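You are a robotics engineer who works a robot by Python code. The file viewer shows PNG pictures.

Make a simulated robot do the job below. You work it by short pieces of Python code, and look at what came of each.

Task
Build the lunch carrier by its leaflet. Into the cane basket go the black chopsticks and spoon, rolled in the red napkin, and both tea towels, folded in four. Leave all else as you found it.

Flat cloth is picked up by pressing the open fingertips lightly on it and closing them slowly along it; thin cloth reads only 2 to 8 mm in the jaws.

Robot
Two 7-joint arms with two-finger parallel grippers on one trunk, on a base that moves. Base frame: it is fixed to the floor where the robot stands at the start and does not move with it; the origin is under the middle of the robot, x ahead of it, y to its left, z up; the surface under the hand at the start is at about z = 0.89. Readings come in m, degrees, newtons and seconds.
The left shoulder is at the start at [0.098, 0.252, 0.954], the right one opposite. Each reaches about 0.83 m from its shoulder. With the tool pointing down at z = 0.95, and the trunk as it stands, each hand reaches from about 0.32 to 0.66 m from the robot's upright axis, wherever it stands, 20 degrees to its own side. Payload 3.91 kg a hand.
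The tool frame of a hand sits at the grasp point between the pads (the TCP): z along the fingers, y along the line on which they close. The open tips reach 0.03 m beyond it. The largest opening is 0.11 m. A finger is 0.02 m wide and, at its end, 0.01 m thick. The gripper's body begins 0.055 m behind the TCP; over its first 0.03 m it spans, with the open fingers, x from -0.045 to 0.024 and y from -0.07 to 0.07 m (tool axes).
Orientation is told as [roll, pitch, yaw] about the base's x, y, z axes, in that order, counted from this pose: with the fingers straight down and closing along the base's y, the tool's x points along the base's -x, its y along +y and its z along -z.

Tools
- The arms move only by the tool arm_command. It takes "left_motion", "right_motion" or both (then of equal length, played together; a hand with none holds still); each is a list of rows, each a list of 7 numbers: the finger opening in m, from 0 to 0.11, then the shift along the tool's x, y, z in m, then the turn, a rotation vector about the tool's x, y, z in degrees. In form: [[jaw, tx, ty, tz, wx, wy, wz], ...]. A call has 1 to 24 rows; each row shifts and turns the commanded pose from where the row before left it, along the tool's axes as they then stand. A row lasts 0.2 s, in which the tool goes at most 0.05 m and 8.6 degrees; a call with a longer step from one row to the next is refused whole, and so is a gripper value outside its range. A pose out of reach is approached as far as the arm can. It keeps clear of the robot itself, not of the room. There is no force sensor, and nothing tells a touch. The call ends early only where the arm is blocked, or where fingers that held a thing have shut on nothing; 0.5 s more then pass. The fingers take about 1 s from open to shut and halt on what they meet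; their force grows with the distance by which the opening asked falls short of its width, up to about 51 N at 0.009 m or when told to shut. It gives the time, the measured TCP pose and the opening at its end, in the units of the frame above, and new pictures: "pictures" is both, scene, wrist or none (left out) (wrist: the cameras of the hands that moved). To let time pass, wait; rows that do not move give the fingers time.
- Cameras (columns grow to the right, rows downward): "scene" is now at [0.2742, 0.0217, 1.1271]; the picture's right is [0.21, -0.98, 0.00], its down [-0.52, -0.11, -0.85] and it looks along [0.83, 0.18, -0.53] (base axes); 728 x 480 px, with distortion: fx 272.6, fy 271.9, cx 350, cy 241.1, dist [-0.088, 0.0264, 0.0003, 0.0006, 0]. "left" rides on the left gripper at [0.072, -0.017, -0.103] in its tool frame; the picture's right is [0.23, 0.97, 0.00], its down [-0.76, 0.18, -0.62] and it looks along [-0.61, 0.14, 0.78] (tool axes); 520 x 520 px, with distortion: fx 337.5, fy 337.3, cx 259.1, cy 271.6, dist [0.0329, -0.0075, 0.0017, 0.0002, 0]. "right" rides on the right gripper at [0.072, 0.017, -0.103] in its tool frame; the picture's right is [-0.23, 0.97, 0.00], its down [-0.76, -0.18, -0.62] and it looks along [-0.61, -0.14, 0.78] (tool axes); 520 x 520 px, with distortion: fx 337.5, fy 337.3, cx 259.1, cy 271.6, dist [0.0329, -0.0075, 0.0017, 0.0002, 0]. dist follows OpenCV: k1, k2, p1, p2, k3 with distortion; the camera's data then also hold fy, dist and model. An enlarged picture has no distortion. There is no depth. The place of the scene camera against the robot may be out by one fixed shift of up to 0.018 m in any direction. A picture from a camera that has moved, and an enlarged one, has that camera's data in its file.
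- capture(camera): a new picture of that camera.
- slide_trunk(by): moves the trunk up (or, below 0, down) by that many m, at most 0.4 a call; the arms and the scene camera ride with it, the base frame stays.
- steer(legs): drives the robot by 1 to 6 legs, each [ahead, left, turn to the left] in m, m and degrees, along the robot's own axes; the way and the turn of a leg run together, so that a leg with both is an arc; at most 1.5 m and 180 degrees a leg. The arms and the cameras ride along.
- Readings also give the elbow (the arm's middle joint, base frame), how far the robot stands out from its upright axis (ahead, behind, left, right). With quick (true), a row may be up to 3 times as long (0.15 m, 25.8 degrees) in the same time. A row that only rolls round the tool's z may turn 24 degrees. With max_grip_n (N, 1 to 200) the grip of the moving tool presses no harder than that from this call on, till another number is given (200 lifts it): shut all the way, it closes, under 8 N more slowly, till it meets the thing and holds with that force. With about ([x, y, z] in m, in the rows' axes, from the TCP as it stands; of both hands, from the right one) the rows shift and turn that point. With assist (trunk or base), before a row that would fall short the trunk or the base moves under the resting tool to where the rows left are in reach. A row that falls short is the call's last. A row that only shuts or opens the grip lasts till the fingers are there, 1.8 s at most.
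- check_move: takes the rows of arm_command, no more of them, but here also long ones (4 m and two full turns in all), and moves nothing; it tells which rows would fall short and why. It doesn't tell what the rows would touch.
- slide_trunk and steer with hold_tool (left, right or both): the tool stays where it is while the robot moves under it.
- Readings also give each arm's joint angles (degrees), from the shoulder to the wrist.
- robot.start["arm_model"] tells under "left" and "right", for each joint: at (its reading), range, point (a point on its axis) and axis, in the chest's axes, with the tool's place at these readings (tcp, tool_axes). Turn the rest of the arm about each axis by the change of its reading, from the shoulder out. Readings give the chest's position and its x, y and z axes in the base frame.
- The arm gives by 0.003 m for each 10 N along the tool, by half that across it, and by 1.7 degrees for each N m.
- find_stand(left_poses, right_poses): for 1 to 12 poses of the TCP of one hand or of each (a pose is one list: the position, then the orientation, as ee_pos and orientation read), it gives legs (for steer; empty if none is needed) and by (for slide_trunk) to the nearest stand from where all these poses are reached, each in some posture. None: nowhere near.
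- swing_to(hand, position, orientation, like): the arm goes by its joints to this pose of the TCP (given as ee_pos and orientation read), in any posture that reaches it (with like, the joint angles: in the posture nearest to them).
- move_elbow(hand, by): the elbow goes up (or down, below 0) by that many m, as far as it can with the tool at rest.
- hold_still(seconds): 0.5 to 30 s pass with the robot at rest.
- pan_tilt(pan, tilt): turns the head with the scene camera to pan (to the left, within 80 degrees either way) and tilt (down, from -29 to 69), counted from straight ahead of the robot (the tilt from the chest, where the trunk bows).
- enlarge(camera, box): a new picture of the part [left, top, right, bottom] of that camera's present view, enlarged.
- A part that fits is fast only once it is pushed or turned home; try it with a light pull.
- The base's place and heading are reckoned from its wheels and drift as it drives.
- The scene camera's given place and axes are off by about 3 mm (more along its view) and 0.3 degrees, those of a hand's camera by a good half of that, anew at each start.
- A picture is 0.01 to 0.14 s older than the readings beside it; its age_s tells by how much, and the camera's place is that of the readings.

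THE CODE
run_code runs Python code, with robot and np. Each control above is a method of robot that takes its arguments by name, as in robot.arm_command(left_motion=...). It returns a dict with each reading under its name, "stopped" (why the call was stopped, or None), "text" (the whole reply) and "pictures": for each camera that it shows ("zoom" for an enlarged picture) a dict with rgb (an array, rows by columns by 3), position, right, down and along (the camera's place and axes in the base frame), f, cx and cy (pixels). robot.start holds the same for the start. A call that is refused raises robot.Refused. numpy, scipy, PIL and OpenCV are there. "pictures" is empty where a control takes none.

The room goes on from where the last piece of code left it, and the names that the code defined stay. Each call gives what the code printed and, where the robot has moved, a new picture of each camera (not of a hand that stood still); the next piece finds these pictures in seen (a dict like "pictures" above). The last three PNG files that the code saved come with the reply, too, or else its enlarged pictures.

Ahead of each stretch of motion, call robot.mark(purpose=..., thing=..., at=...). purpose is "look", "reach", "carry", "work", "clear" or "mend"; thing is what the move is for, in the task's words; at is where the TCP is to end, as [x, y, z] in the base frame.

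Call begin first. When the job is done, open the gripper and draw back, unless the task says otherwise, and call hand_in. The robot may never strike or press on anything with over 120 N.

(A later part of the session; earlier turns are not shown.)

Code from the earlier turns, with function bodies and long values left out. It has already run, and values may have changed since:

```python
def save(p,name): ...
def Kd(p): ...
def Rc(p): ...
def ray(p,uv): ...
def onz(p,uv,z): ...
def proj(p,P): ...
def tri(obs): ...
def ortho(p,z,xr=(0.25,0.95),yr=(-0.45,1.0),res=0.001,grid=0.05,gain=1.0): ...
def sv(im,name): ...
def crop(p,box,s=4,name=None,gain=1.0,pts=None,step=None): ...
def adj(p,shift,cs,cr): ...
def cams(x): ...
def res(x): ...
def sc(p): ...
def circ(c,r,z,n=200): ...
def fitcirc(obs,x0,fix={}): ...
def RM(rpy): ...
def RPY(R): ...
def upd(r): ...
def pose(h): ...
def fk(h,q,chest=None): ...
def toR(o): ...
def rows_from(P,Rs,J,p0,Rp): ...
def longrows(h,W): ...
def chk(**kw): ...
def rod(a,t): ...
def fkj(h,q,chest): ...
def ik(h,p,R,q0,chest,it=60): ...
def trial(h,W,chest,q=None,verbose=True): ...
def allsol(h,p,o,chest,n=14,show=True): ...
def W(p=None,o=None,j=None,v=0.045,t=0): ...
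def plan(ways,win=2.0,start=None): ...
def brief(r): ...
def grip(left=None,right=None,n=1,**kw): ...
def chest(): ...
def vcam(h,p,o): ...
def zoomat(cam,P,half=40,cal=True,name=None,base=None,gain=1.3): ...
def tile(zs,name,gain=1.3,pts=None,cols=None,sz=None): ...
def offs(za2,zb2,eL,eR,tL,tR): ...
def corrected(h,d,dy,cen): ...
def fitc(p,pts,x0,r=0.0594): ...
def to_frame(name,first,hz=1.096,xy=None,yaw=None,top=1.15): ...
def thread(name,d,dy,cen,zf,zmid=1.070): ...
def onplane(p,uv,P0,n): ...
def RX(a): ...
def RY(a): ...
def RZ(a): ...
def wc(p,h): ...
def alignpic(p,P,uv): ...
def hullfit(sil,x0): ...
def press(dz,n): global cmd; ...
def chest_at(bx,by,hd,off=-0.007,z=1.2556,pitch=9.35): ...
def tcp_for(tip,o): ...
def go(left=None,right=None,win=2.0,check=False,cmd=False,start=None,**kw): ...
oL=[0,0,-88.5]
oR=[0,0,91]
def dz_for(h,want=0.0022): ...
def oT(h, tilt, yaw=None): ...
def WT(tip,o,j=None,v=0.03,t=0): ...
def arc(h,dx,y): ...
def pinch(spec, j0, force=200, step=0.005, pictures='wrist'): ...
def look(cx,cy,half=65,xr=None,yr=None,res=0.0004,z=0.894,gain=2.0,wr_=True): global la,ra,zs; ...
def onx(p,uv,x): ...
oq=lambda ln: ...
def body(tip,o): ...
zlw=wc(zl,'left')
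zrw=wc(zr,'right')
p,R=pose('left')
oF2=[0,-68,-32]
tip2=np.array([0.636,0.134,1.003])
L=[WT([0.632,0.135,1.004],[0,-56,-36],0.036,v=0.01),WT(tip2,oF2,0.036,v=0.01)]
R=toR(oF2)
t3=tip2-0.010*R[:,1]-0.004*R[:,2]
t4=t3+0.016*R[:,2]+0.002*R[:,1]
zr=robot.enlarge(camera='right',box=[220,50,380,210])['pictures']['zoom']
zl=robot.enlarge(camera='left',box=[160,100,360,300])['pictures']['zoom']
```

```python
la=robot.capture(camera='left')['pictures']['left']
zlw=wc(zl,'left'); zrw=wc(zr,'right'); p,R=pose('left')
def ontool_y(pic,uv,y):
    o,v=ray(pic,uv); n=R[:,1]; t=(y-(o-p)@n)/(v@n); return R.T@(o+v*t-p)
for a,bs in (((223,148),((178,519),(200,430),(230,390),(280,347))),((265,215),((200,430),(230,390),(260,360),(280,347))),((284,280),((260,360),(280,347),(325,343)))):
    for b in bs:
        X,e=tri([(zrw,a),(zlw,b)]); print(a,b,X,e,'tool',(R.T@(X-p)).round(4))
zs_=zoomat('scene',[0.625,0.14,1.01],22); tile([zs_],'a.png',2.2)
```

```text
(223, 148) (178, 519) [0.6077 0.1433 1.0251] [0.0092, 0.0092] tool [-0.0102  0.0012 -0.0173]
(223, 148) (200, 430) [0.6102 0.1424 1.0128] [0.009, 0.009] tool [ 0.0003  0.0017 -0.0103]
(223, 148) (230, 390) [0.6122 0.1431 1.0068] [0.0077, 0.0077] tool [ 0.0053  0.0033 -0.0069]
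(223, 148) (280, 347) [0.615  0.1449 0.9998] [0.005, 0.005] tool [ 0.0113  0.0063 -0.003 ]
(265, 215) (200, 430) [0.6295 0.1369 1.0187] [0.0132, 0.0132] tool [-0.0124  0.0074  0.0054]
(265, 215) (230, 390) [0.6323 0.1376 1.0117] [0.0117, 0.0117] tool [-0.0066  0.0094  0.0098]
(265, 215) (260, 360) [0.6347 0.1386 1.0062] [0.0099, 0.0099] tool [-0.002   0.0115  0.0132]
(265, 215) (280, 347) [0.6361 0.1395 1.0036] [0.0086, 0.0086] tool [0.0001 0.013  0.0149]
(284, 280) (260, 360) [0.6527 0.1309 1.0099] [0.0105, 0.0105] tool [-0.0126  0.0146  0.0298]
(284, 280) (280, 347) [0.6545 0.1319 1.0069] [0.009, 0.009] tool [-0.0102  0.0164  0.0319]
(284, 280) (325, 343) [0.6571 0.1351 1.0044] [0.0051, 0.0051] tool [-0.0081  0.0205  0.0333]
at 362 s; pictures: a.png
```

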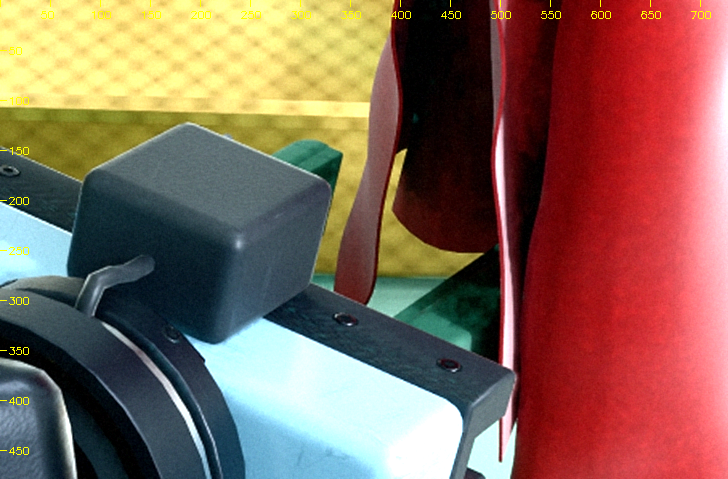

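```python
t5=t4-0.006*R[:,0]-0.004*R[:,2]+0.005*R[:,1]
r=go(left=[WT(t5,oF2,0.02,v=0.01)])
r=grip(left=0.0)
if r['left_gap' if 'left_gap' in r else 'text'] is not None: pass
L=[WT([0.63,0.20,1.06],[0,-50,-48],0,v=0.04),WT([0.645,0.27,1.13],[0,-25,-68],0,v=0.04),WT([0.66,0.298,1.185],oL,0,v=0.035)]
R_=[WT([0.615,0.09,1.22],[0,0,15],0,v=0.04),WT([0.64,0.055,1.195],[0,0,58],0,v=0.04),WT([0.66,0.042,1.18],oR,0,v=0.035)]
trial('left',[(w['p'],w['o']) for w in L],chest()); trial('right',[(w['p'],w['o']) for w in R_],chest())
zl=robot.enlarge(camera='left',box=[160,100,360,300])['pictures']['zoom']
zr=robot.enlarge(camera='right',box=[220,50,380,210])['pictures']['zoom']
tile([zl,zr],'b.png',2.0)
```

```text
t 362.6 stopped None
 left [0.6181, 0.1409, 1.0166] [-0.3, -67.8, -31.4] gap 0.0201 q [70, 23, -83, 102, 2, -50, 70]
 right [0.6004, 0.1294, 1.2643] [0.0, 0.1, -29.4] gap 0.0019 q [124, 8, -97, 61, 114, -99, 83] left joints allow a turn about the tool's z of: [320.0, -160.0]
  lag left [-0.0009 -0.0002 -0.0002]
t 363.4 stopped None
 left [0.6194, 0.141, 1.0169] [-0.2, -67.8, -31.5] gap 0.0018 q [70, 23, -83, 102, 3, -50, 70]
 right [0.6004, 0.1294, 1.2643] [0.0, 0.1, -29.4] gap 0.0019 q [124, 8, -97, 61, 114, -99, 83] left joints allow a turn about the tool's z of: [320.0, -160.0]
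   [0.6146 0.2171 1.0793] [0, -50, -48] err 0.000 marg 38 j4 [ 93.  37. -91. 106.  59. -41.  33.] elbow [0.38 0.6  1.22]
   [0.6403 0.2818 1.1572] [0, -25, -68] err 0.000 marg 43 j6 [107.  32. -89.  82. 103. -72. -18.] elbow [0.39 0.57 1.29]
   [0.66  0.298 1.215] [0, 0, -88.5] err 0.000 marg 20 j6 [ 120.   14. -103.   55.  111.  -95.  -48.] elbow [0.41 0.47 1.37]
   [0.615 0.09  1.25 ] [0, 0, 15] err 0.000 marg 19 j6 [ 126.   12. -103.   63.  116.  -96.   34.] elbow [ 0.39 -0.12  1.4 ]
   [0.64  0.055 1.225] [0, 0, 58] err 0.000 marg 20 j6 [ 123.   14. -104.   60.  114.  -95.  -14.] elbow [ 0.4  -0.14  1.38]
   [0.66  0.042 1.21 ] [0, 0, 91] err 0.000 marg 20 j6 [ 120.   13. -104.   55.  112.  -95.  -52.] elbow [ 0.41 -0.13  1.36]
at 365 s; pictures: scene, left, b.png
```

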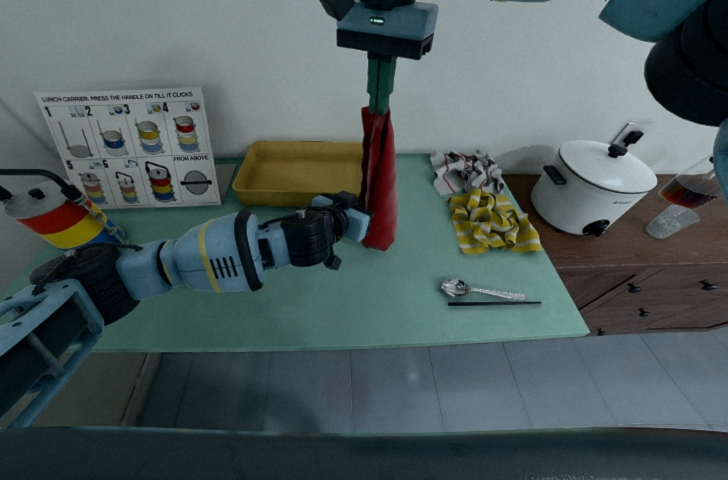

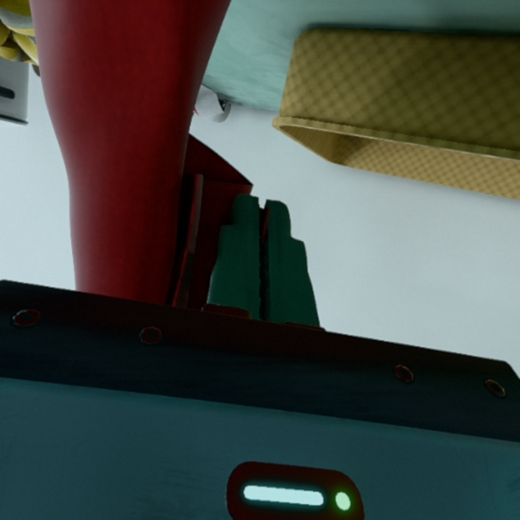

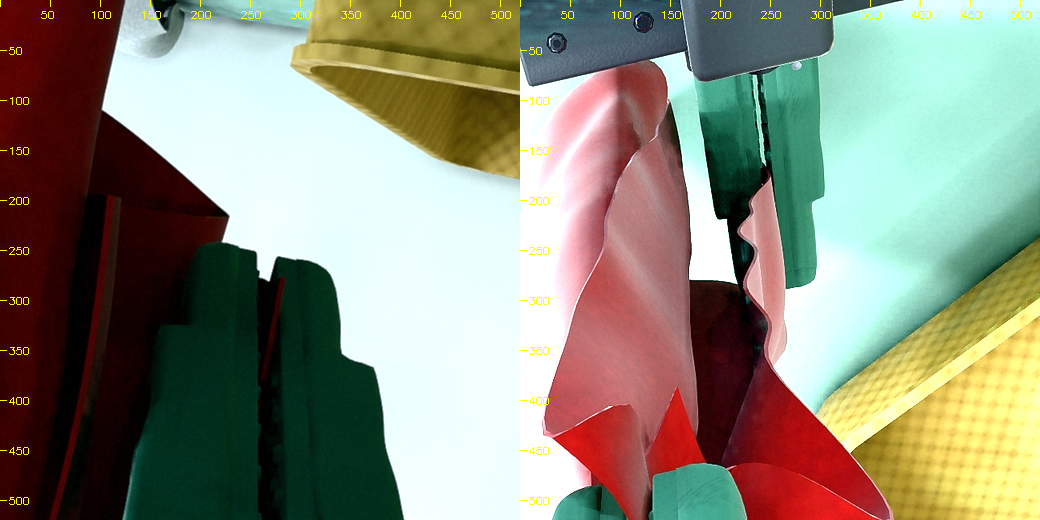

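```python
L=[WT([0.63,0.20,1.065],[0,-50,-48],0,v=0.04),WT([0.655,0.275,1.14],[0,-25,-68],0,v=0.04),WT([0.695,0.302,1.195],oT('left',12),0,v=0.035)]
R_=[WT([0.62,0.09,1.215],[0,0,15],0,v=0.04),WT([0.655,0.055,1.18],oT('right',5,58),0,v=0.04),WT([0.695,0.04,1.165],oT('right',12),0,v=0.035)]
trial('left',[(w['p'],w['o']) for w in L[-1:]],chest()); trial('right',[(w['p'],w['o']) for w in R_[-1:]],chest())
robot.mark(purpose='mend',thing='red napkin',at=list(map(float,L[-1]['p'])))
r=go(left=L,right=R_)
zb=zoomat('scene',[0.69,0.17,1.04],75); tile([zb],'a.png',2.0)
```

```text
[0.6888 0.302  1.2243]  err 0.000 marg 27 j6 [ 120.   16. -100.   59.  101.  -88.  -46.] elbow [0.41 0.49 1.36]
   [0.6888 0.04   1.1943]  err 0.000 marg 29 j6 [116.  17. -98.  61.  98. -86. -47.] elbow [ 0.41 -0.15  1.35]
t 368.9 stopped None
 left [0.6873, 0.2983, 1.2235] [11.9, -0.3, -89.0] gap 0.0018 q [119, 16, -98, 60, 100, -89, -46]
 right [0.6883, 0.0448, 1.196] [-12.2, -0.7, 91.6] gap 0.0019 q [114, 17, -94, 62, 95, -88, -47] left joints allow a turn about the tool's z of: [120.0, -220.0] right joints allow a turn about the tool's z of: [220.0, -120.0]
  lag left [-0.0015 -0.0037 -0.0008]
  lag right [-0.0005  0.0048  0.0017]
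at 370 s; pictures: scene, right, left, a.png
```

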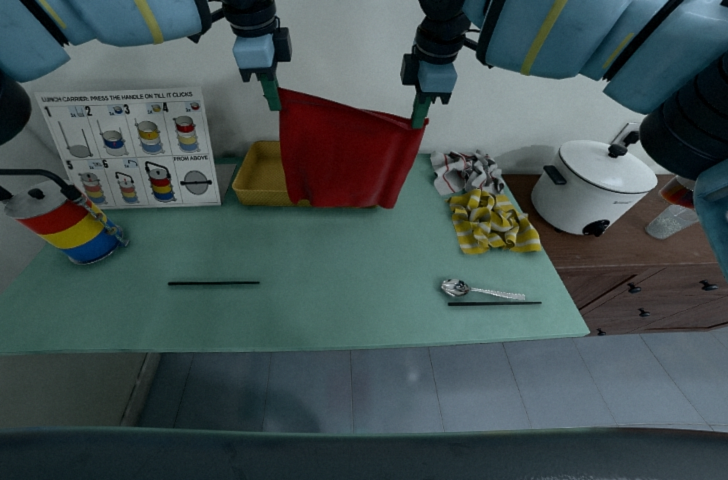

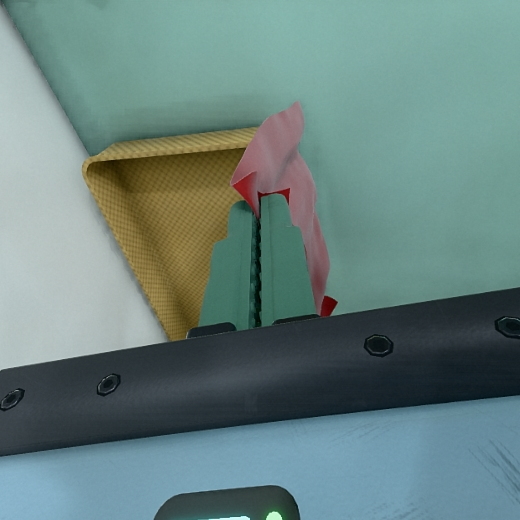

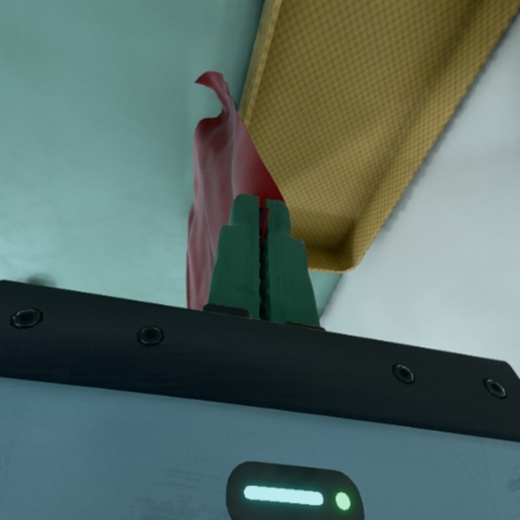

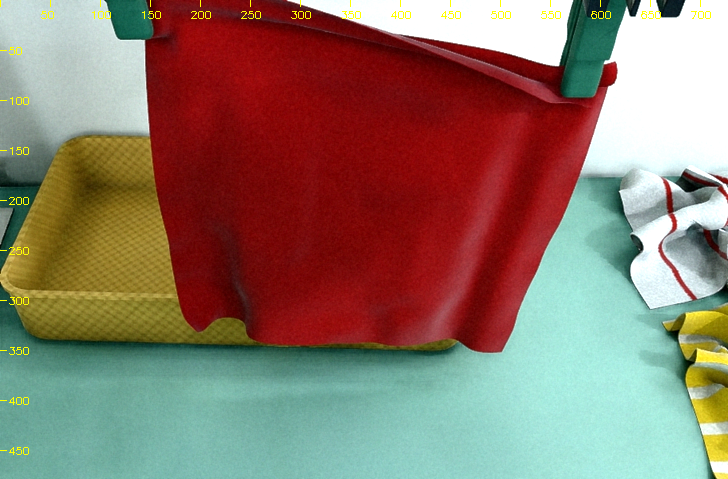

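```python
s=sc(robot.capture(camera='scene')['pictures']['scene'])
print(onx(zb,(197,331),0.685),onx(zb,(501,351),0.69),onx(zb,(350,345),0.69))
lenL,lenR=0.272,0.238
L=[];R_=[]
for s_,t,v in ((-0.015,12,0.02),(0.03,10,0.022),(0.10,7,0.03),(0.17,3,0.03),(0.225,0,0.025),(0.272,0,0.018)):
    xl=0.695-1.05*max(s_,0)-0.004; 
    L.append(WT([xl,0.294,0.894+max(lenL-s_,0.003)],oT('left',t),0,v=v))
    sr=min(max(s_,0),lenR)
    R_.append(WT([0.695-1.05*sr-0.004-(0.003 if s_>0.25 else 0),0.048,0.897+max(lenR-s_,0.002)],oT('right',t),0,v=v))
trial('left',[(w['p'],w['o']) for w in L],chest()); trial('right',[(w['p'],w['o']) for w in R_],chest())
```

```text
[0.685  0.3036 0.9626] [0.69   0.0595 0.9362] [0.69   0.1832 0.9426]
   [0.6848 0.294  1.2103]  err 0.000 marg 28 j6 [ 119.   16. -100.   62.  100.  -87.  -44.] elbow [0.41 0.49 1.36]
   [0.6543 0.294  1.1655]  err 0.000 marg 31 j6 [ 116.   21. -101.   74.   99.  -84.  -37.] elbow [0.41 0.52 1.34]
   [0.5823 0.294  1.0958]  err 0.000 marg 35 j6 [ 112.   28. -102.   94.   94.  -80.  -24.] elbow [0.4  0.56 1.31]
   [0.5109 0.294  1.026 ]  err 0.000 marg 36 j4 [ 105.   32. -104.  108.   89.  -78.  -13.] elbow [0.39 0.58 1.28]
   [0.4547 0.294  0.971 ]  err 0.000 marg 28 j4 [  98.   34. -105.  116.   82.  -76.   -5.] elbow [0.39 0.59 1.24]
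   [0.4054 0.294  0.927 ]  err 0.000 marg 21 j4 [  90.   35. -106.  123.   72.  -76.    3.] elbow [0.38 0.59 1.2 ]
   [0.6848 0.048  1.1793]  err 0.000 marg 30 j6 [115.  17. -98.  64.  97. -85. -45.] elbow [ 0.41 -0.15  1.34]
   [0.6543 0.048  1.1345]  err 0.000 marg 33 j6 [ 112.   21. -100.   75.   95.  -82.  -39.] elbow [ 0.41 -0.18  1.32]
   [0.5823 0.048  1.0648]  err 0.000 marg 36 j6 [ 108.   28. -102.   94.   91.  -79.  -26.] elbow [ 0.4  -0.21  1.29]
   [0.5109 0.048  0.995 ]  err 0.000 marg 37 j4 [ 100.   32. -104.  107.   84.  -77.  -16.] elbow [ 0.39 -0.23  1.25]
   [0.4547 0.048  0.94  ]  err 0.000 marg 30 j4 [  93.   34. -105.  114.   77.  -76.   -9.] elbow [ 0.39 -0.24  1.21]
   [0.4381 0.048  0.929 ]  err 0.000 marg 28 j4 [  90.   34. -104.  116.   74.  -76.   -6.] elbow [ 0.38 -0.24  1.2 ]
at 371 s; pictures: none, as the robot has not moved
```

```python
la=wc(robot.capture(camera='left')['pictures']['left'],'left'); ra=wc(robot.capture(camera='right')['pictures']['right'],'right')
print(tri([(zb,(501,351)),(ra,(297,101))]))
for a in ((197,331),(218,318),(245,322)):
    for b in ((195,81),(213,71)): print(a,b,tri([(zb,a),(la,b)]))
z1=zoomat('scene',[0.69,0.29,1.2],25); z2=zoomat('scene',[0.69,0.05,1.17],25); tile([z1,z2],'a.png',2.0)
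z3=zoomat('scene',[0.69,0.28,0.96],22); zl=robot.enlarge(camera='left',box=[160,50,280,170])['pictures']['zoom']; tile([z3,zl],'b.png',2.0)
```

```text
(array([0.7117, 0.0583, 0.9173]), [0.0039, 0.0039])
(197, 331) (195, 81) (array([0.6791, 0.3012, 0.9688]), [0.0008, 0.0008])
(197, 331) (213, 71) (array([0.6971, 0.3079, 0.9504]), [0.0009, 0.0009])
(218, 318) (195, 81) (array([0.6828, 0.2932, 0.9733]), [0.0088, 0.0088])
(218, 318) (213, 71) (array([0.7006, 0.2995, 0.9558]), [0.0109, 0.0109])
(245, 322) (195, 81) (array([0.6872, 0.2822, 0.9603]), [0.0176, 0.0176])
(245, 322) (213, 71) (array([0.7056, 0.2884, 0.942 ]), [0.0201, 0.0201])
at 371 s; pictures: a.png, b.png
```

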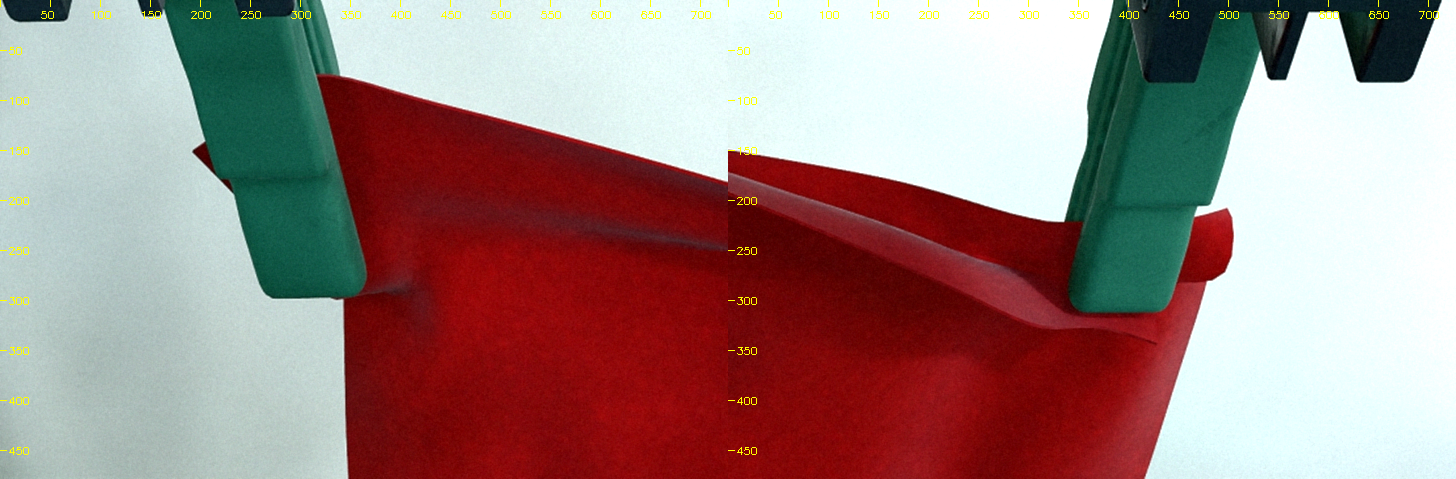

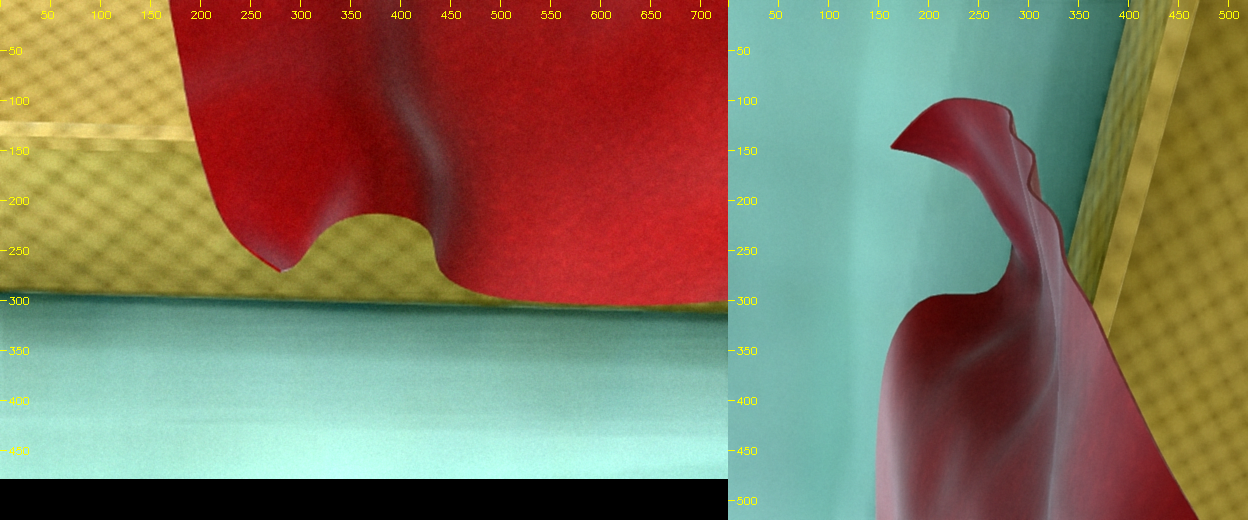

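```python
L=[];R_=[]
for x,h,t,v in ((0.697,0.268,12,0.02),(0.675,0.228,11,0.02),(0.615,0.165,8,0.03),(0.545,0.095,4,0.03),(0.48,0.035,0,0.028),(0.445,0.008,0,0.02),(0.42,0.004,0,0.012)):
    L.append(WT([x,0.296,0.893+h],oT('left',t),0,v=v))
    R_.append(WT([x+0.005,0.047,0.897+h],oT('right',t),0,v=v))
robot.mark(purpose='mend',thing='red napkin',at=list(map(float,L[-1]['p'])))
r=go(left=L,right=R_,cmd=True)
z3=zoomat('scene',[0.55,0.17,0.9],70); tile([z3],'b.png',2.0)
sv(ortho(z3,0.894,xr=(0.38,0.76),yr=(-0.04,0.38),res=0.0005,grid=0.02,gain=2.0),'o2.png')
```

```text
t 375.0 stopped None
 left [0.4196, 0.2958, 0.9273] [0.5, -0.1, -88.6] gap 0.0018 q [99, 32, -116, 120, 76, -68, 3]
 right [0.4246, 0.0471, 0.9315] [-0.1, 0.0, 91.2] gap 0.0019 q [94, 34, -109, 119, 75, -73, -3] left joints allow a turn about the tool's z of: [180.0, -180.0] right joints allow a turn about the tool's z of: [180.0, -170.0]
  lag left [-0.0004 -0.0002  0.0003]
  lag right [-0.0004  0.0001  0.0005]
at 375 s; pictures: scene, right, left, b.png, o2.png
```

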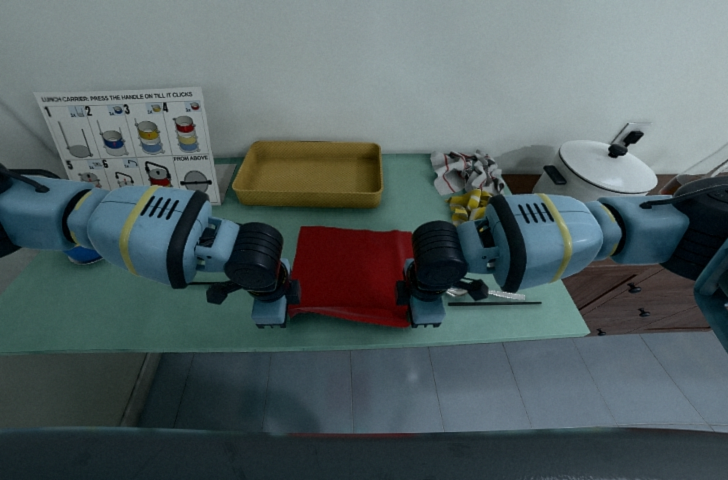

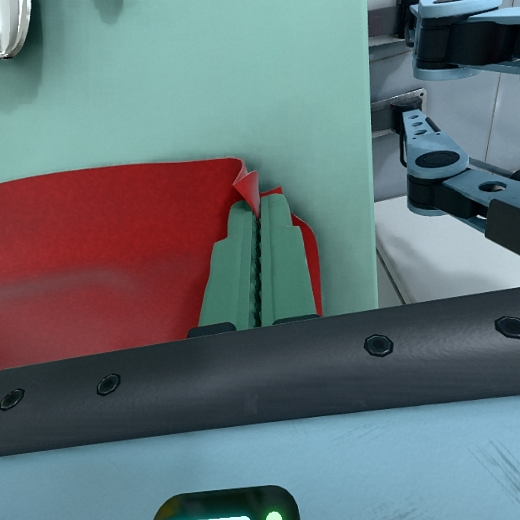

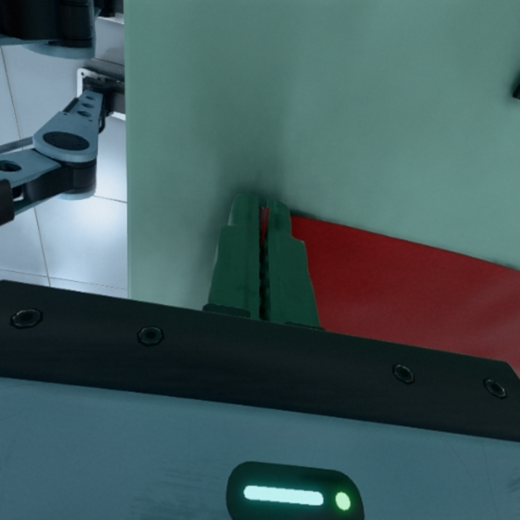

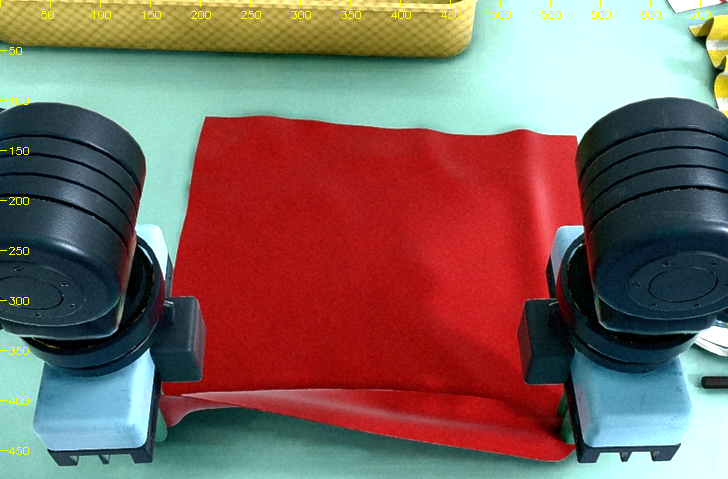

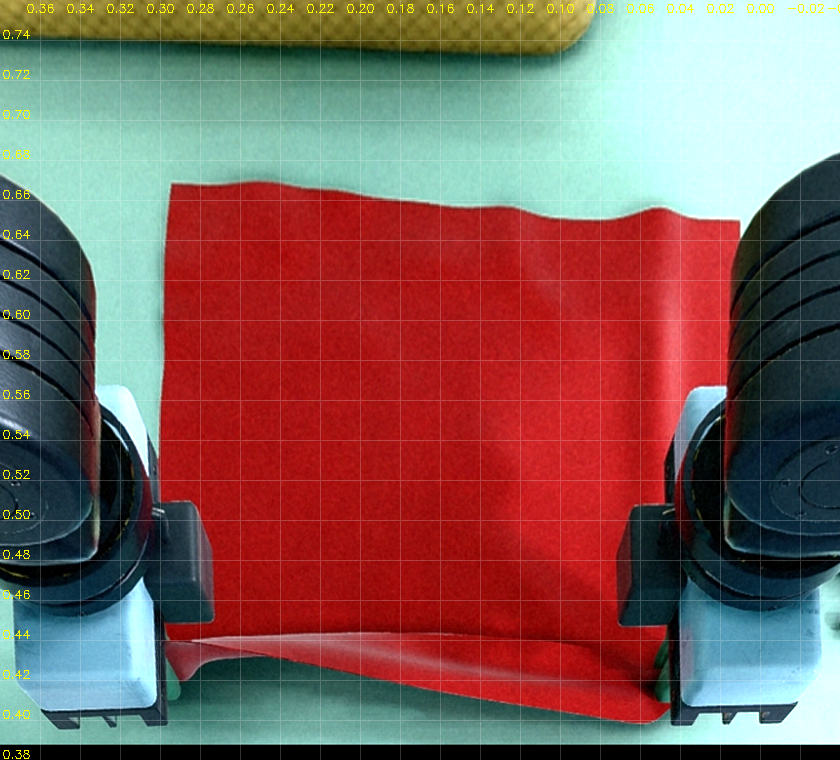

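```python
robot.mark(purpose='clear',thing='red napkin',at=[0.41,0.047,0.99])
L=[W([0.42,0.296,0.925],oL,0.0,t=0.2),W([0.412,0.296,0.925],oL,0.018,t=0.4),W([0.378,0.292,0.925],oL,0.04,t=0.8),W([0.385,0.32,0.98],oL,0.04,v=0.03),W([0.45,0.42,1.0],oL,0.03)]
R_=[W([0.425,0.047,0.9235],oR,0.0,t=0.2),W([0.42,0.047,0.9235],oR,0.018,t=0.4),W([0.41,0.047,0.9235],oR,0.05,t=0.8),W([0.41,0.035,0.98],oR,0.05,v=0.03),W([0.43,-0.08,1.0],oR,0.03)]
r=go(left=L,right=R_,cmd=True)
z3=zoomat('scene',[0.52,0.16,0.9],75); tile([z3],'b.png',2.0)
sv(ortho(z3,0.894,xr=(0.35,0.73),yr=(-0.06,0.36),res=0.0005,grid=0.02,gain=2.0),'o2.png')
```

```text
t 377.3 stopped None
 left [0.4497, 0.4204, 0.9997] [0.1, -0.2, -88.4] gap 0.0298 q [110, 55, -115, 123, 86, -73, -21]
 right [0.4297, -0.0805, 1.0001] [-0.1, 0.1, 91.3] gap 0.0313 q [104, 58, -108, 127, 83, -77, -22] left joints allow a turn about the tool's z of: [150.0, -190.0] right joints allow a turn about the tool's z of: [190.0, -150.0]
  lag left [-0.0003  0.0004 -0.0003]
  lag right [-0.0003 -0.0005  0.0001]
at 377 s; pictures: scene, right, left, b.png, o2.png
```

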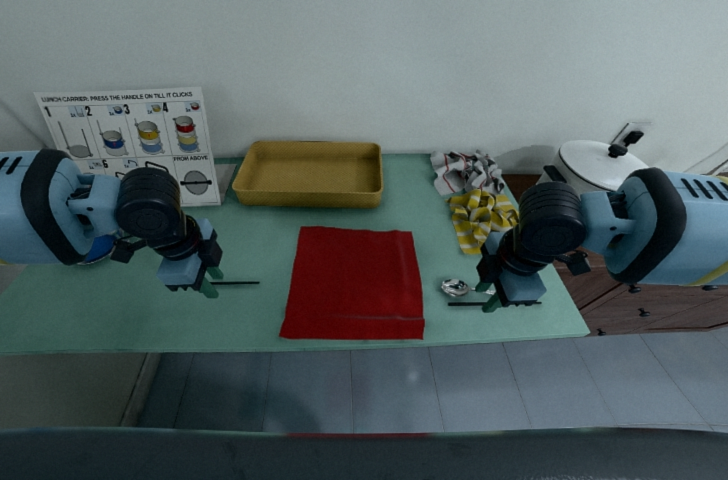

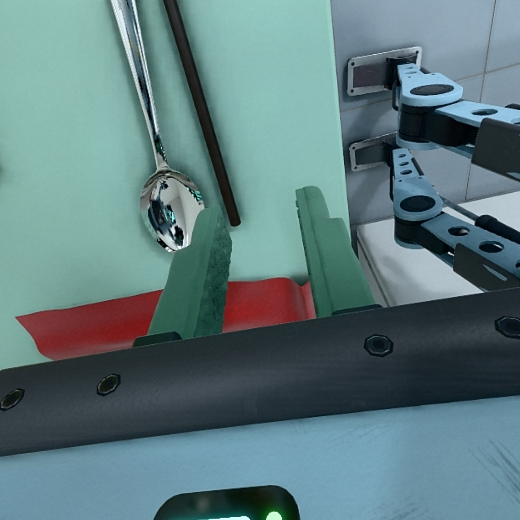

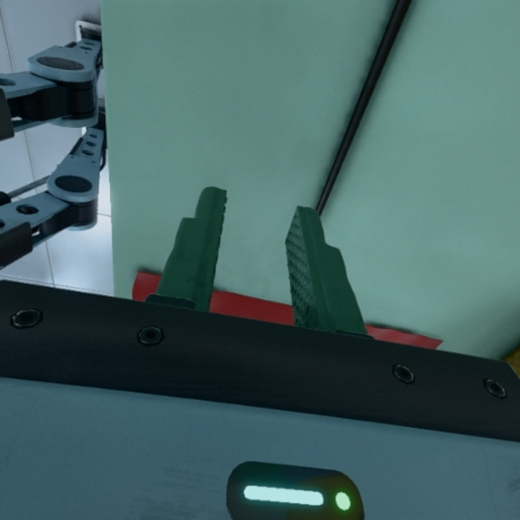

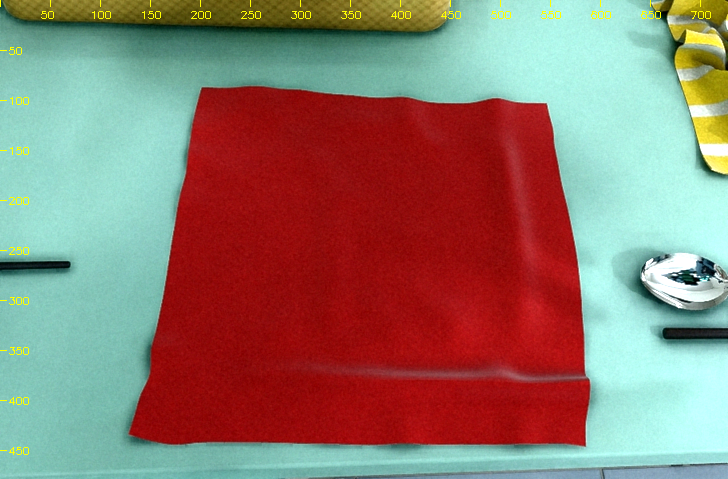

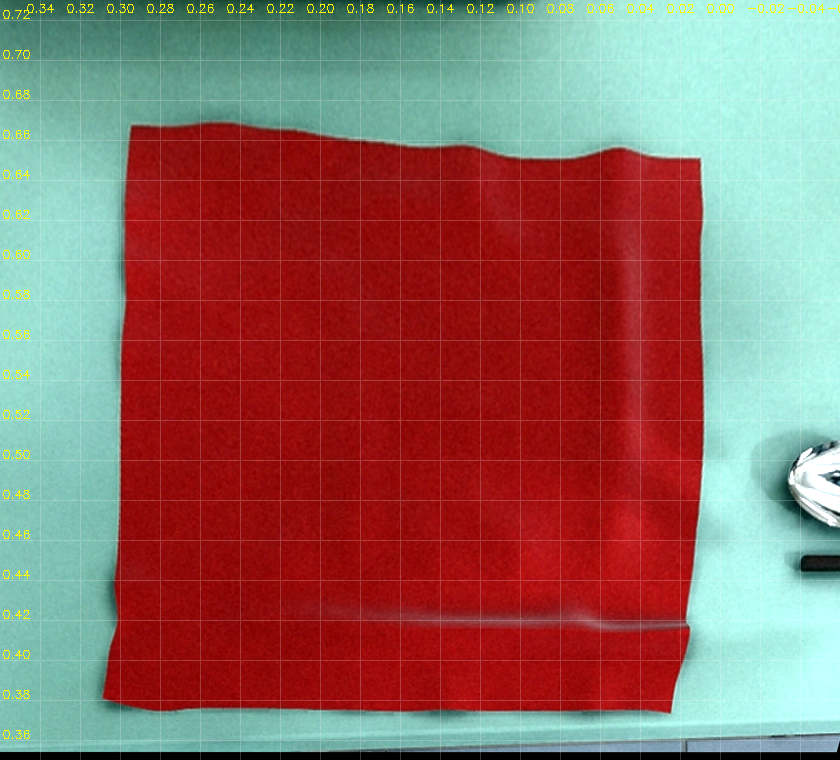

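```python
ra=wc(robot.capture(camera='right')['pictures']['right'],'right'); la=wc(robot.capture(camera='left')['pictures']['left'],'left')
sv(np.hstack([ortho(ra,0.898,xr=(0.40,0.54),yr=(-0.22,0.04),res=0.0004,grid=0.02,gain=1.3),ortho(la,0.894,xr=(0.43,0.57),yr=(0.34,0.58),res=0.0004,grid=0.02,gain=1.3)]),'o2.png')
print('A',onz(ra,(235,226),0.898),onz(ra,(170,5),0.898))
print('B',onz(la,(403,5),0.894),onz(la,(320,208),0.894))
s=sc(robot.capture(camera='scene')['pictures']['scene'])
print('B scene thin end',onz(s,(260,282.5),0.893))
print('napkin R', onz(ra,(16,317),0.897), 'L',onz(la,(443,341),0.893),onz(la,(137,272),0.893))
```

```text
A [ 0.4599 -0.0379  0.898 ] [ 0.4598 -0.1613  0.898 ]
B [0.4988 0.5075 0.894 ] [0.5    0.3959 0.894 ]
B scene thin end [0.5014 0.3688 0.893 ]
napkin R [0.668  0.0124 0.897 ] L [0.6632 0.2926 0.893 ] [0.38   0.3053 0.893 ]
at 377 s; pictures: o2.png
```

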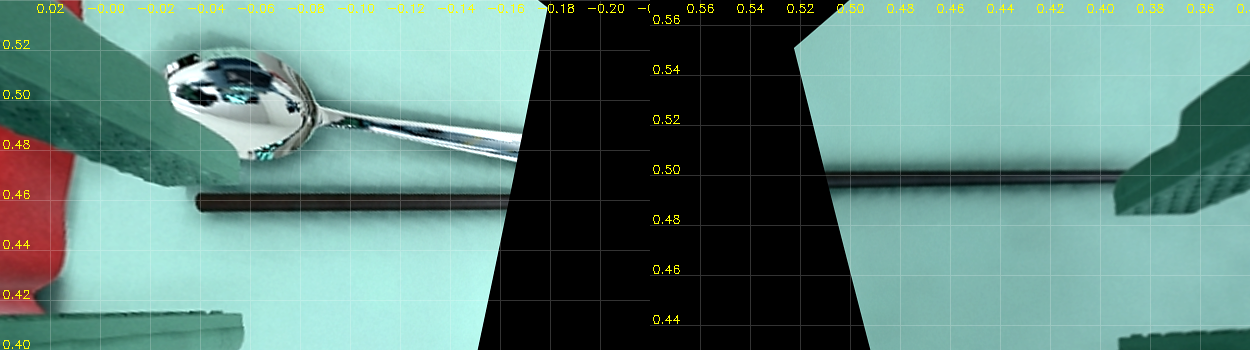

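```python
oL9=[0,0,-90.5]; oR9=[0,0,90]
robot.mark(purpose='reach',thing='black chopsticks',at=[0.459,-0.122,0.9255])
r=go(left=[W([0.495,0.47,0.96],oL9,0.022,v=0.03),W([0.499,0.475,0.935],oL9,0.02,v=0.018),W([0.499,0.475,0.9213],oL9,0.02,v=0.01)],
     right=[W([0.455,-0.118,0.96],oR9,0.02,v=0.03),W([0.458,-0.122,0.938],oR9,0.018,v=0.018),W([0.458,-0.122,0.9255],oR9,0.018,v=0.01)])
zl=robot.enlarge(camera='left',box=[170,110,350,290])['pictures']['zoom']
zr=robot.enlarge(camera='right',box=[170,110,350,290])['pictures']['zoom']
tile([zl,zr],'b.png',1.6)
```

```text
t 379.9 stopped None
 left [0.499, 0.4745, 0.9216] [-0.2, 0.3, -90.8] gap 0.0219 q [102, 54, -119, 107, 83, -64, -37]
 right [0.4595, -0.1209, 0.9347] [-1.1, 0.5, 89.8] gap 0.0171 q [96, 59, -111, 117, 77, -70, -30] left joints allow a turn about the tool's z of: [130.0, -210.0] right joints allow a turn about the tool's z of: [200.0, -140.0]
  lag left [-0.     -0.0005  0.0003]
  lag right [0.0015 0.0011 0.0092]
at 380 s; pictures: scene, right, left, b.png
```

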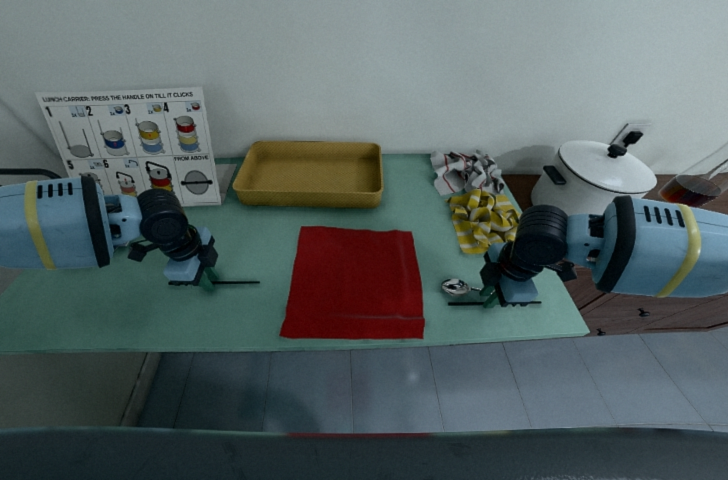

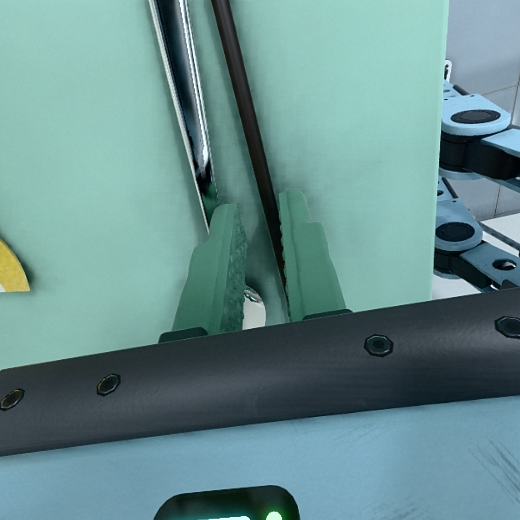

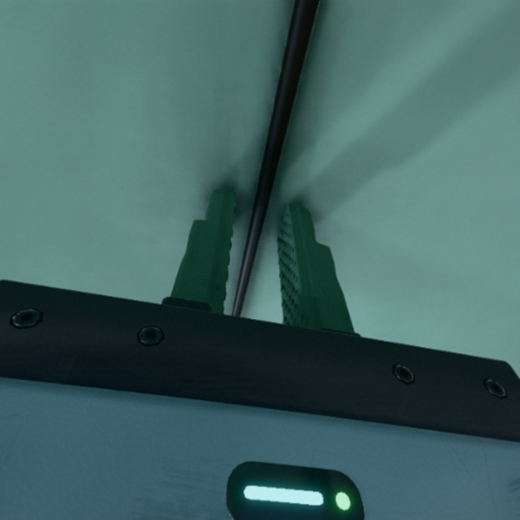

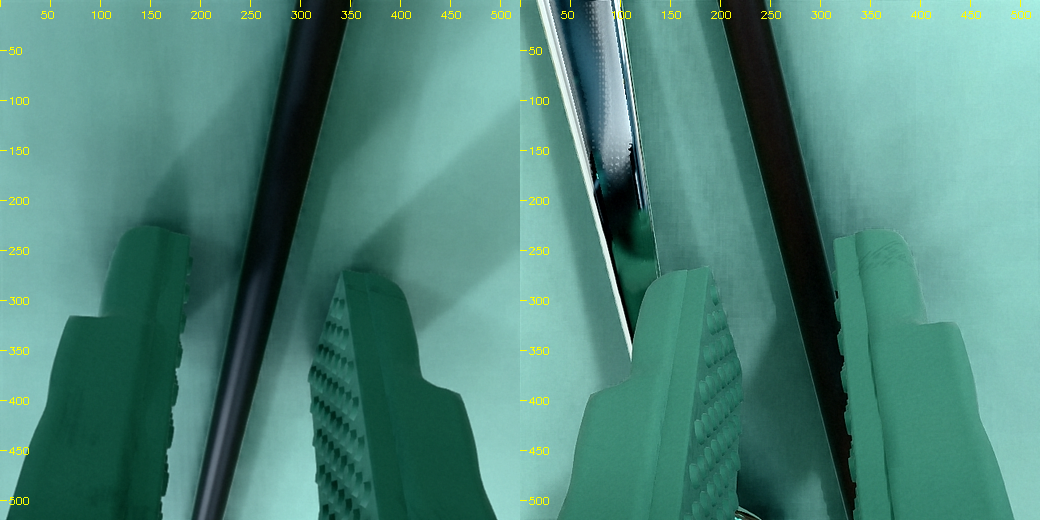

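```python
robot.mark(purpose='mend',thing='black chopsticks',at=[0.454,-0.122,0.9255])
r=go(right=[W([0.458,-0.122,0.938],oR9,0.018,v=0.012),W([0.4535,-0.121,0.937],oR9,0.018,v=0.01),W([0.4535,-0.121,0.9255],oR9,0.018,v=0.008)],cmd=True)
zr=robot.enlarge(camera='right',box=[170,110,350,290])['pictures']['zoom']
tile([zr],'b.png',1.6)
if abs(pose('right')[0][2]-0.9255)<0.002:
    r=grip(left=0.0,right=0.0,max_grip_n=25)
```

```text
t 381.4 stopped None
 left [0.5007, 0.4737, 0.9231] [-0.1, 0.3, -90.9] gap 0.0219 q [102, 54, -119, 107, 83, -65, -37]
 right [0.4542, -0.1208, 0.9261] [0.0, 0.1, 89.9] gap 0.0173 q [97, 59, -113, 117, 77, -69, -30] right joints allow a turn about the tool's z of: [200.0, -140.0]
  lag right [0.0007 0.0002 0.0006]
t 383.3 stopped None
 left [0.5003, 0.4739, 0.9228] [0.3, 0.3, -90.9] gap 0.0061 q [102, 55, -119, 107, 83, -64, -37]
 right [0.4538, -0.1207, 0.9262] [0.0, 0.1, 90.0] gap 0.0063 q [97, 59, -113, 117, 77, -69, -30] left joints allow a turn about the tool's z of: [130.0, -210.0] right joints allow a turn about the tool's z of: [200.0, -140.0]
at 383 s; pictures: scene, right, left, b.png
```

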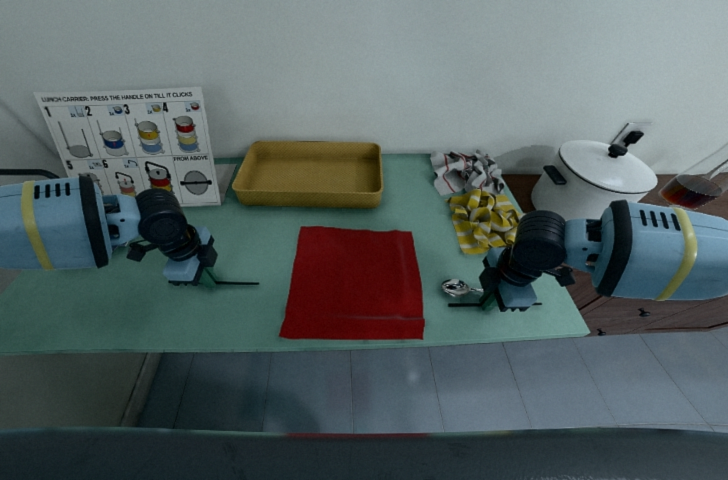

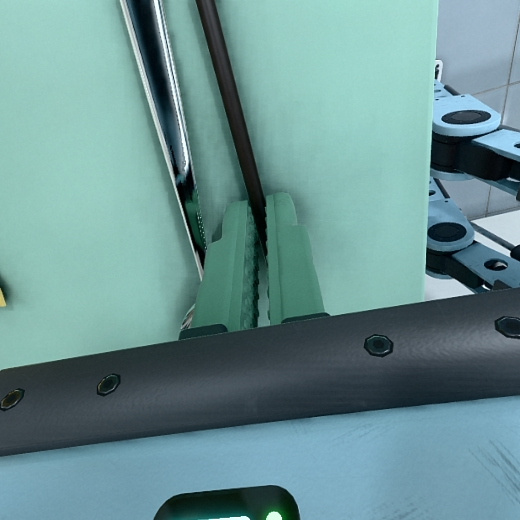

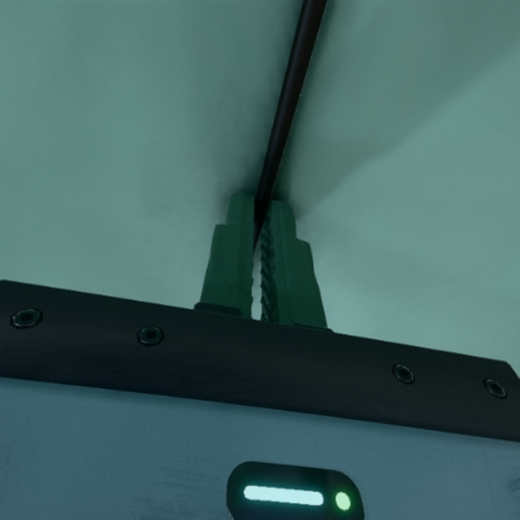

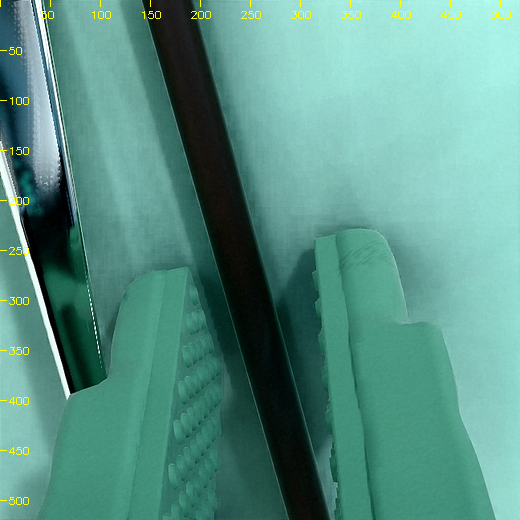

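```python
oL9=[0,0,-89]; oR9=[0,0,91.5]
robot.mark(purpose='carry',thing='black chopsticks',at=[0.551,0.157,0.9245])
r=go(left=[W([0.502,0.465,0.96],oL9,0,v=0.025),W([0.54,0.23,0.972],oL9,0,v=0.045),W([0.551,0.16,0.95],oL9,0,v=0.03),W([0.551,0.157,0.9245],oL9,0,v=0.01)],
     right=[W([0.452,-0.121,0.945],oR9,0),W([0.465,-0.11,0.975],oR9,0),W([0.48,-0.095,0.98],oR9,0),W([0.49,-0.085,0.98],oR9,0)])
robot.mark(purpose='carry',thing='black chopsticks',at=[0.5365,0.182,0.9285])
r=go(left=[W(j=0.018,t=0.6),W([0.551,0.165,0.97],oL9,0.018,v=0.025),W([0.57,0.32,1.02],oL9,0.04,v=0.045),W([0.59,0.40,1.03],oL9,0.055),W(j=0.055)],
     right=[W(j=0,t=0.6),W([0.495,-0.07,0.98],oR9,0),W([0.52,0.08,0.975],oR9,0,v=0.045),W([0.5355,0.178,0.955],oR9,0,v=0.03),W([0.5355,0.182,0.942],oR9,0,v=0.012)])
zr=robot.enlarge(camera='right',box=[150,40,370,260])['pictures']['zoom']
z3=zoomat('scene',[0.54,0.16,0.9],55); tile([z3,zr],'b.png',1.8)
```

```text
t 386.4 stopped None
 left [0.5509, 0.1574, 0.9236] [-0.1, -0.1, -89.1] gap 0.0061 q [96, 4, -110, 75, 92, -69, -18]
 right [0.4906, -0.0854, 0.98] [0.1, -0.5, 91.5] gap 0.0063 q [101, 53, -108, 113, 85, -75, -31] left joints allow a turn about the tool's z of: [150.0, -190.0] right joints allow a turn about the tool's z of: [200.0, -140.0]
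  lag left [-0.0001  0.0004 -0.0009]
  lag right [ 0.0006 -0.0004 -0.    ]
t 389.4 stopped None
 left [0.5889, 0.4009, 1.0288] [-0.1, -0.3, -88.9] gap 0.0541 q [107, 39, -108, 91, 96, -77, -39]
 right [0.5355, 0.1818, 0.9397] [0.2, 0.2, 91.3] gap 0.0063 q [94, 7, -105, 80, 87, -74, -17] left joints allow a turn about the tool's z of: [130.0, -210.0] right joints allow a turn about the tool's z of: [190.0, -150.0]
  lag left [-0.0011  0.0009 -0.0012]
  lag right [-0.     -0.0002 -0.0023]
at 389 s; pictures: scene, right, left, b.png
```

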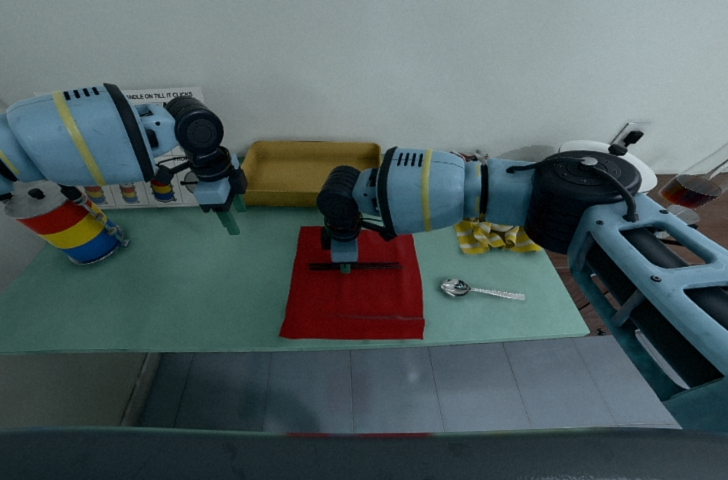

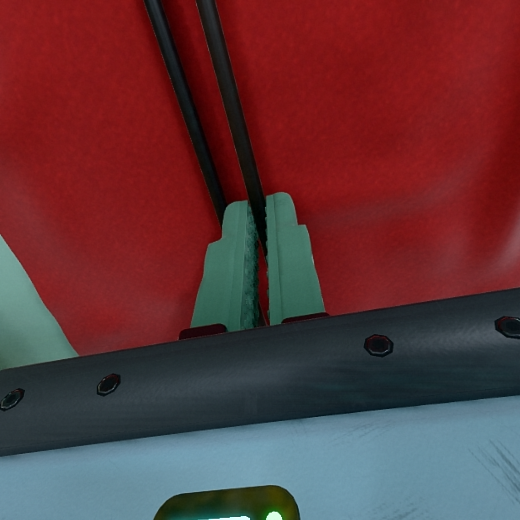

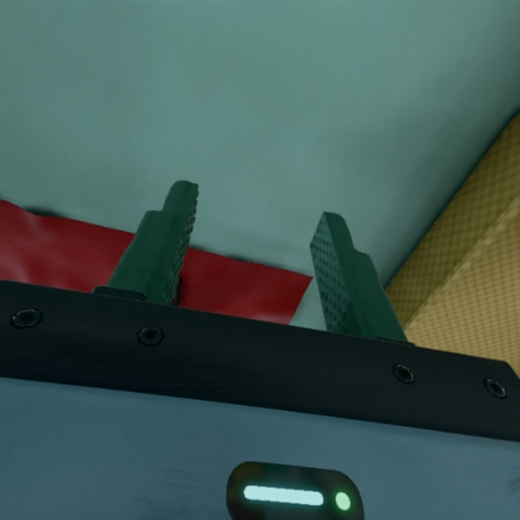

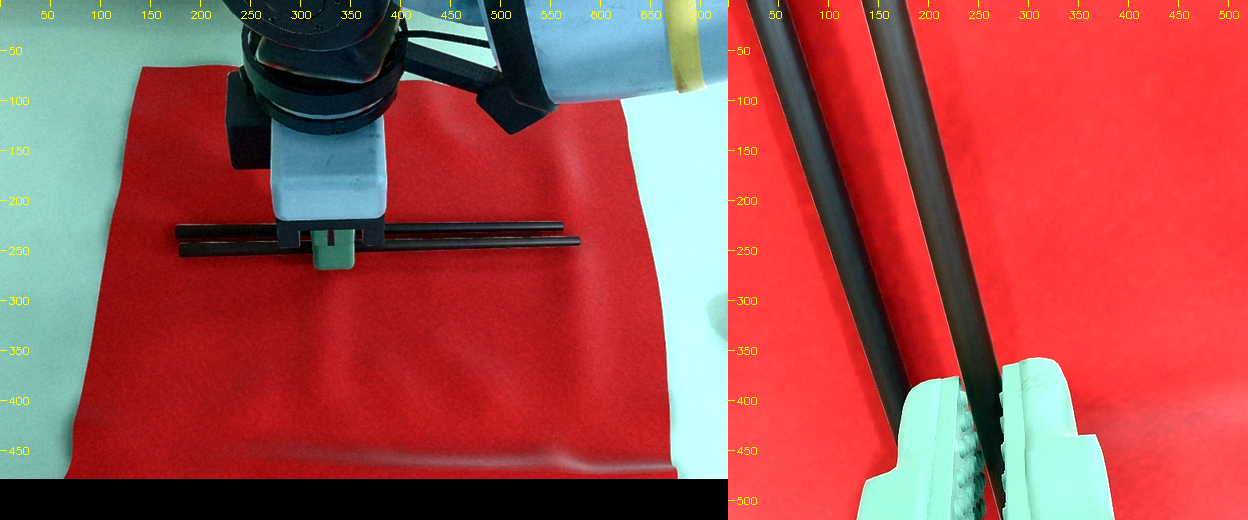

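```python
print('B',onz(z3,(176,232),0.896),onz(z3,(563,226),0.895),'A',onz(z3,(179,250),0.907),onz(z3,(581,241),0.907))
s=sc(robot.capture(camera='scene')['pictures']['scene'])
zs_=zoomat('scene',[0.48,-0.12,0.9],36); tile([zs_],'a.png',1.3)
r=go(right=[W([0.5355,0.183,0.9285],oR9,0,v=0.008),W(j=0.015,t=0.6),W([0.5355,0.18,0.97],oR9,0.015,v=0.025),W([0.50,-0.02,1.0],[0,0,86],0.026,v=0.045),W([0.486,-0.105,0.975],[0,0,80],0.026,v=0.03)])
ra=robot.capture(camera='right')['pictures']['right']
z3=zoomat('scene',[0.54,0.16,0.9],55); tile([z3],'b.png',1.8)
```

```text
B [0.5474 0.2628 0.896 ] [0.5523 0.0534 0.895 ] A [0.5291 0.2583 0.907 ] [0.535  0.0477 0.907 ]
t 392.6 stopped None
 left [0.5893, 0.4009, 1.0287] [-0.1, -0.3, -88.9] gap 0.0541 q [107, 39, -108, 90, 97, -77, -39]
 right [0.4866, -0.1052, 0.9755] [-0.1, 0.0, 80.1] gap 0.0244 q [101, 56, -108, 113, 84, -74, -22] right joints allow a turn about the tool's z of: [190.0, -150.0]
  lag right [ 0.0006 -0.0002  0.0005]
at 393 s; pictures: scene, right, a.png, b.png
```

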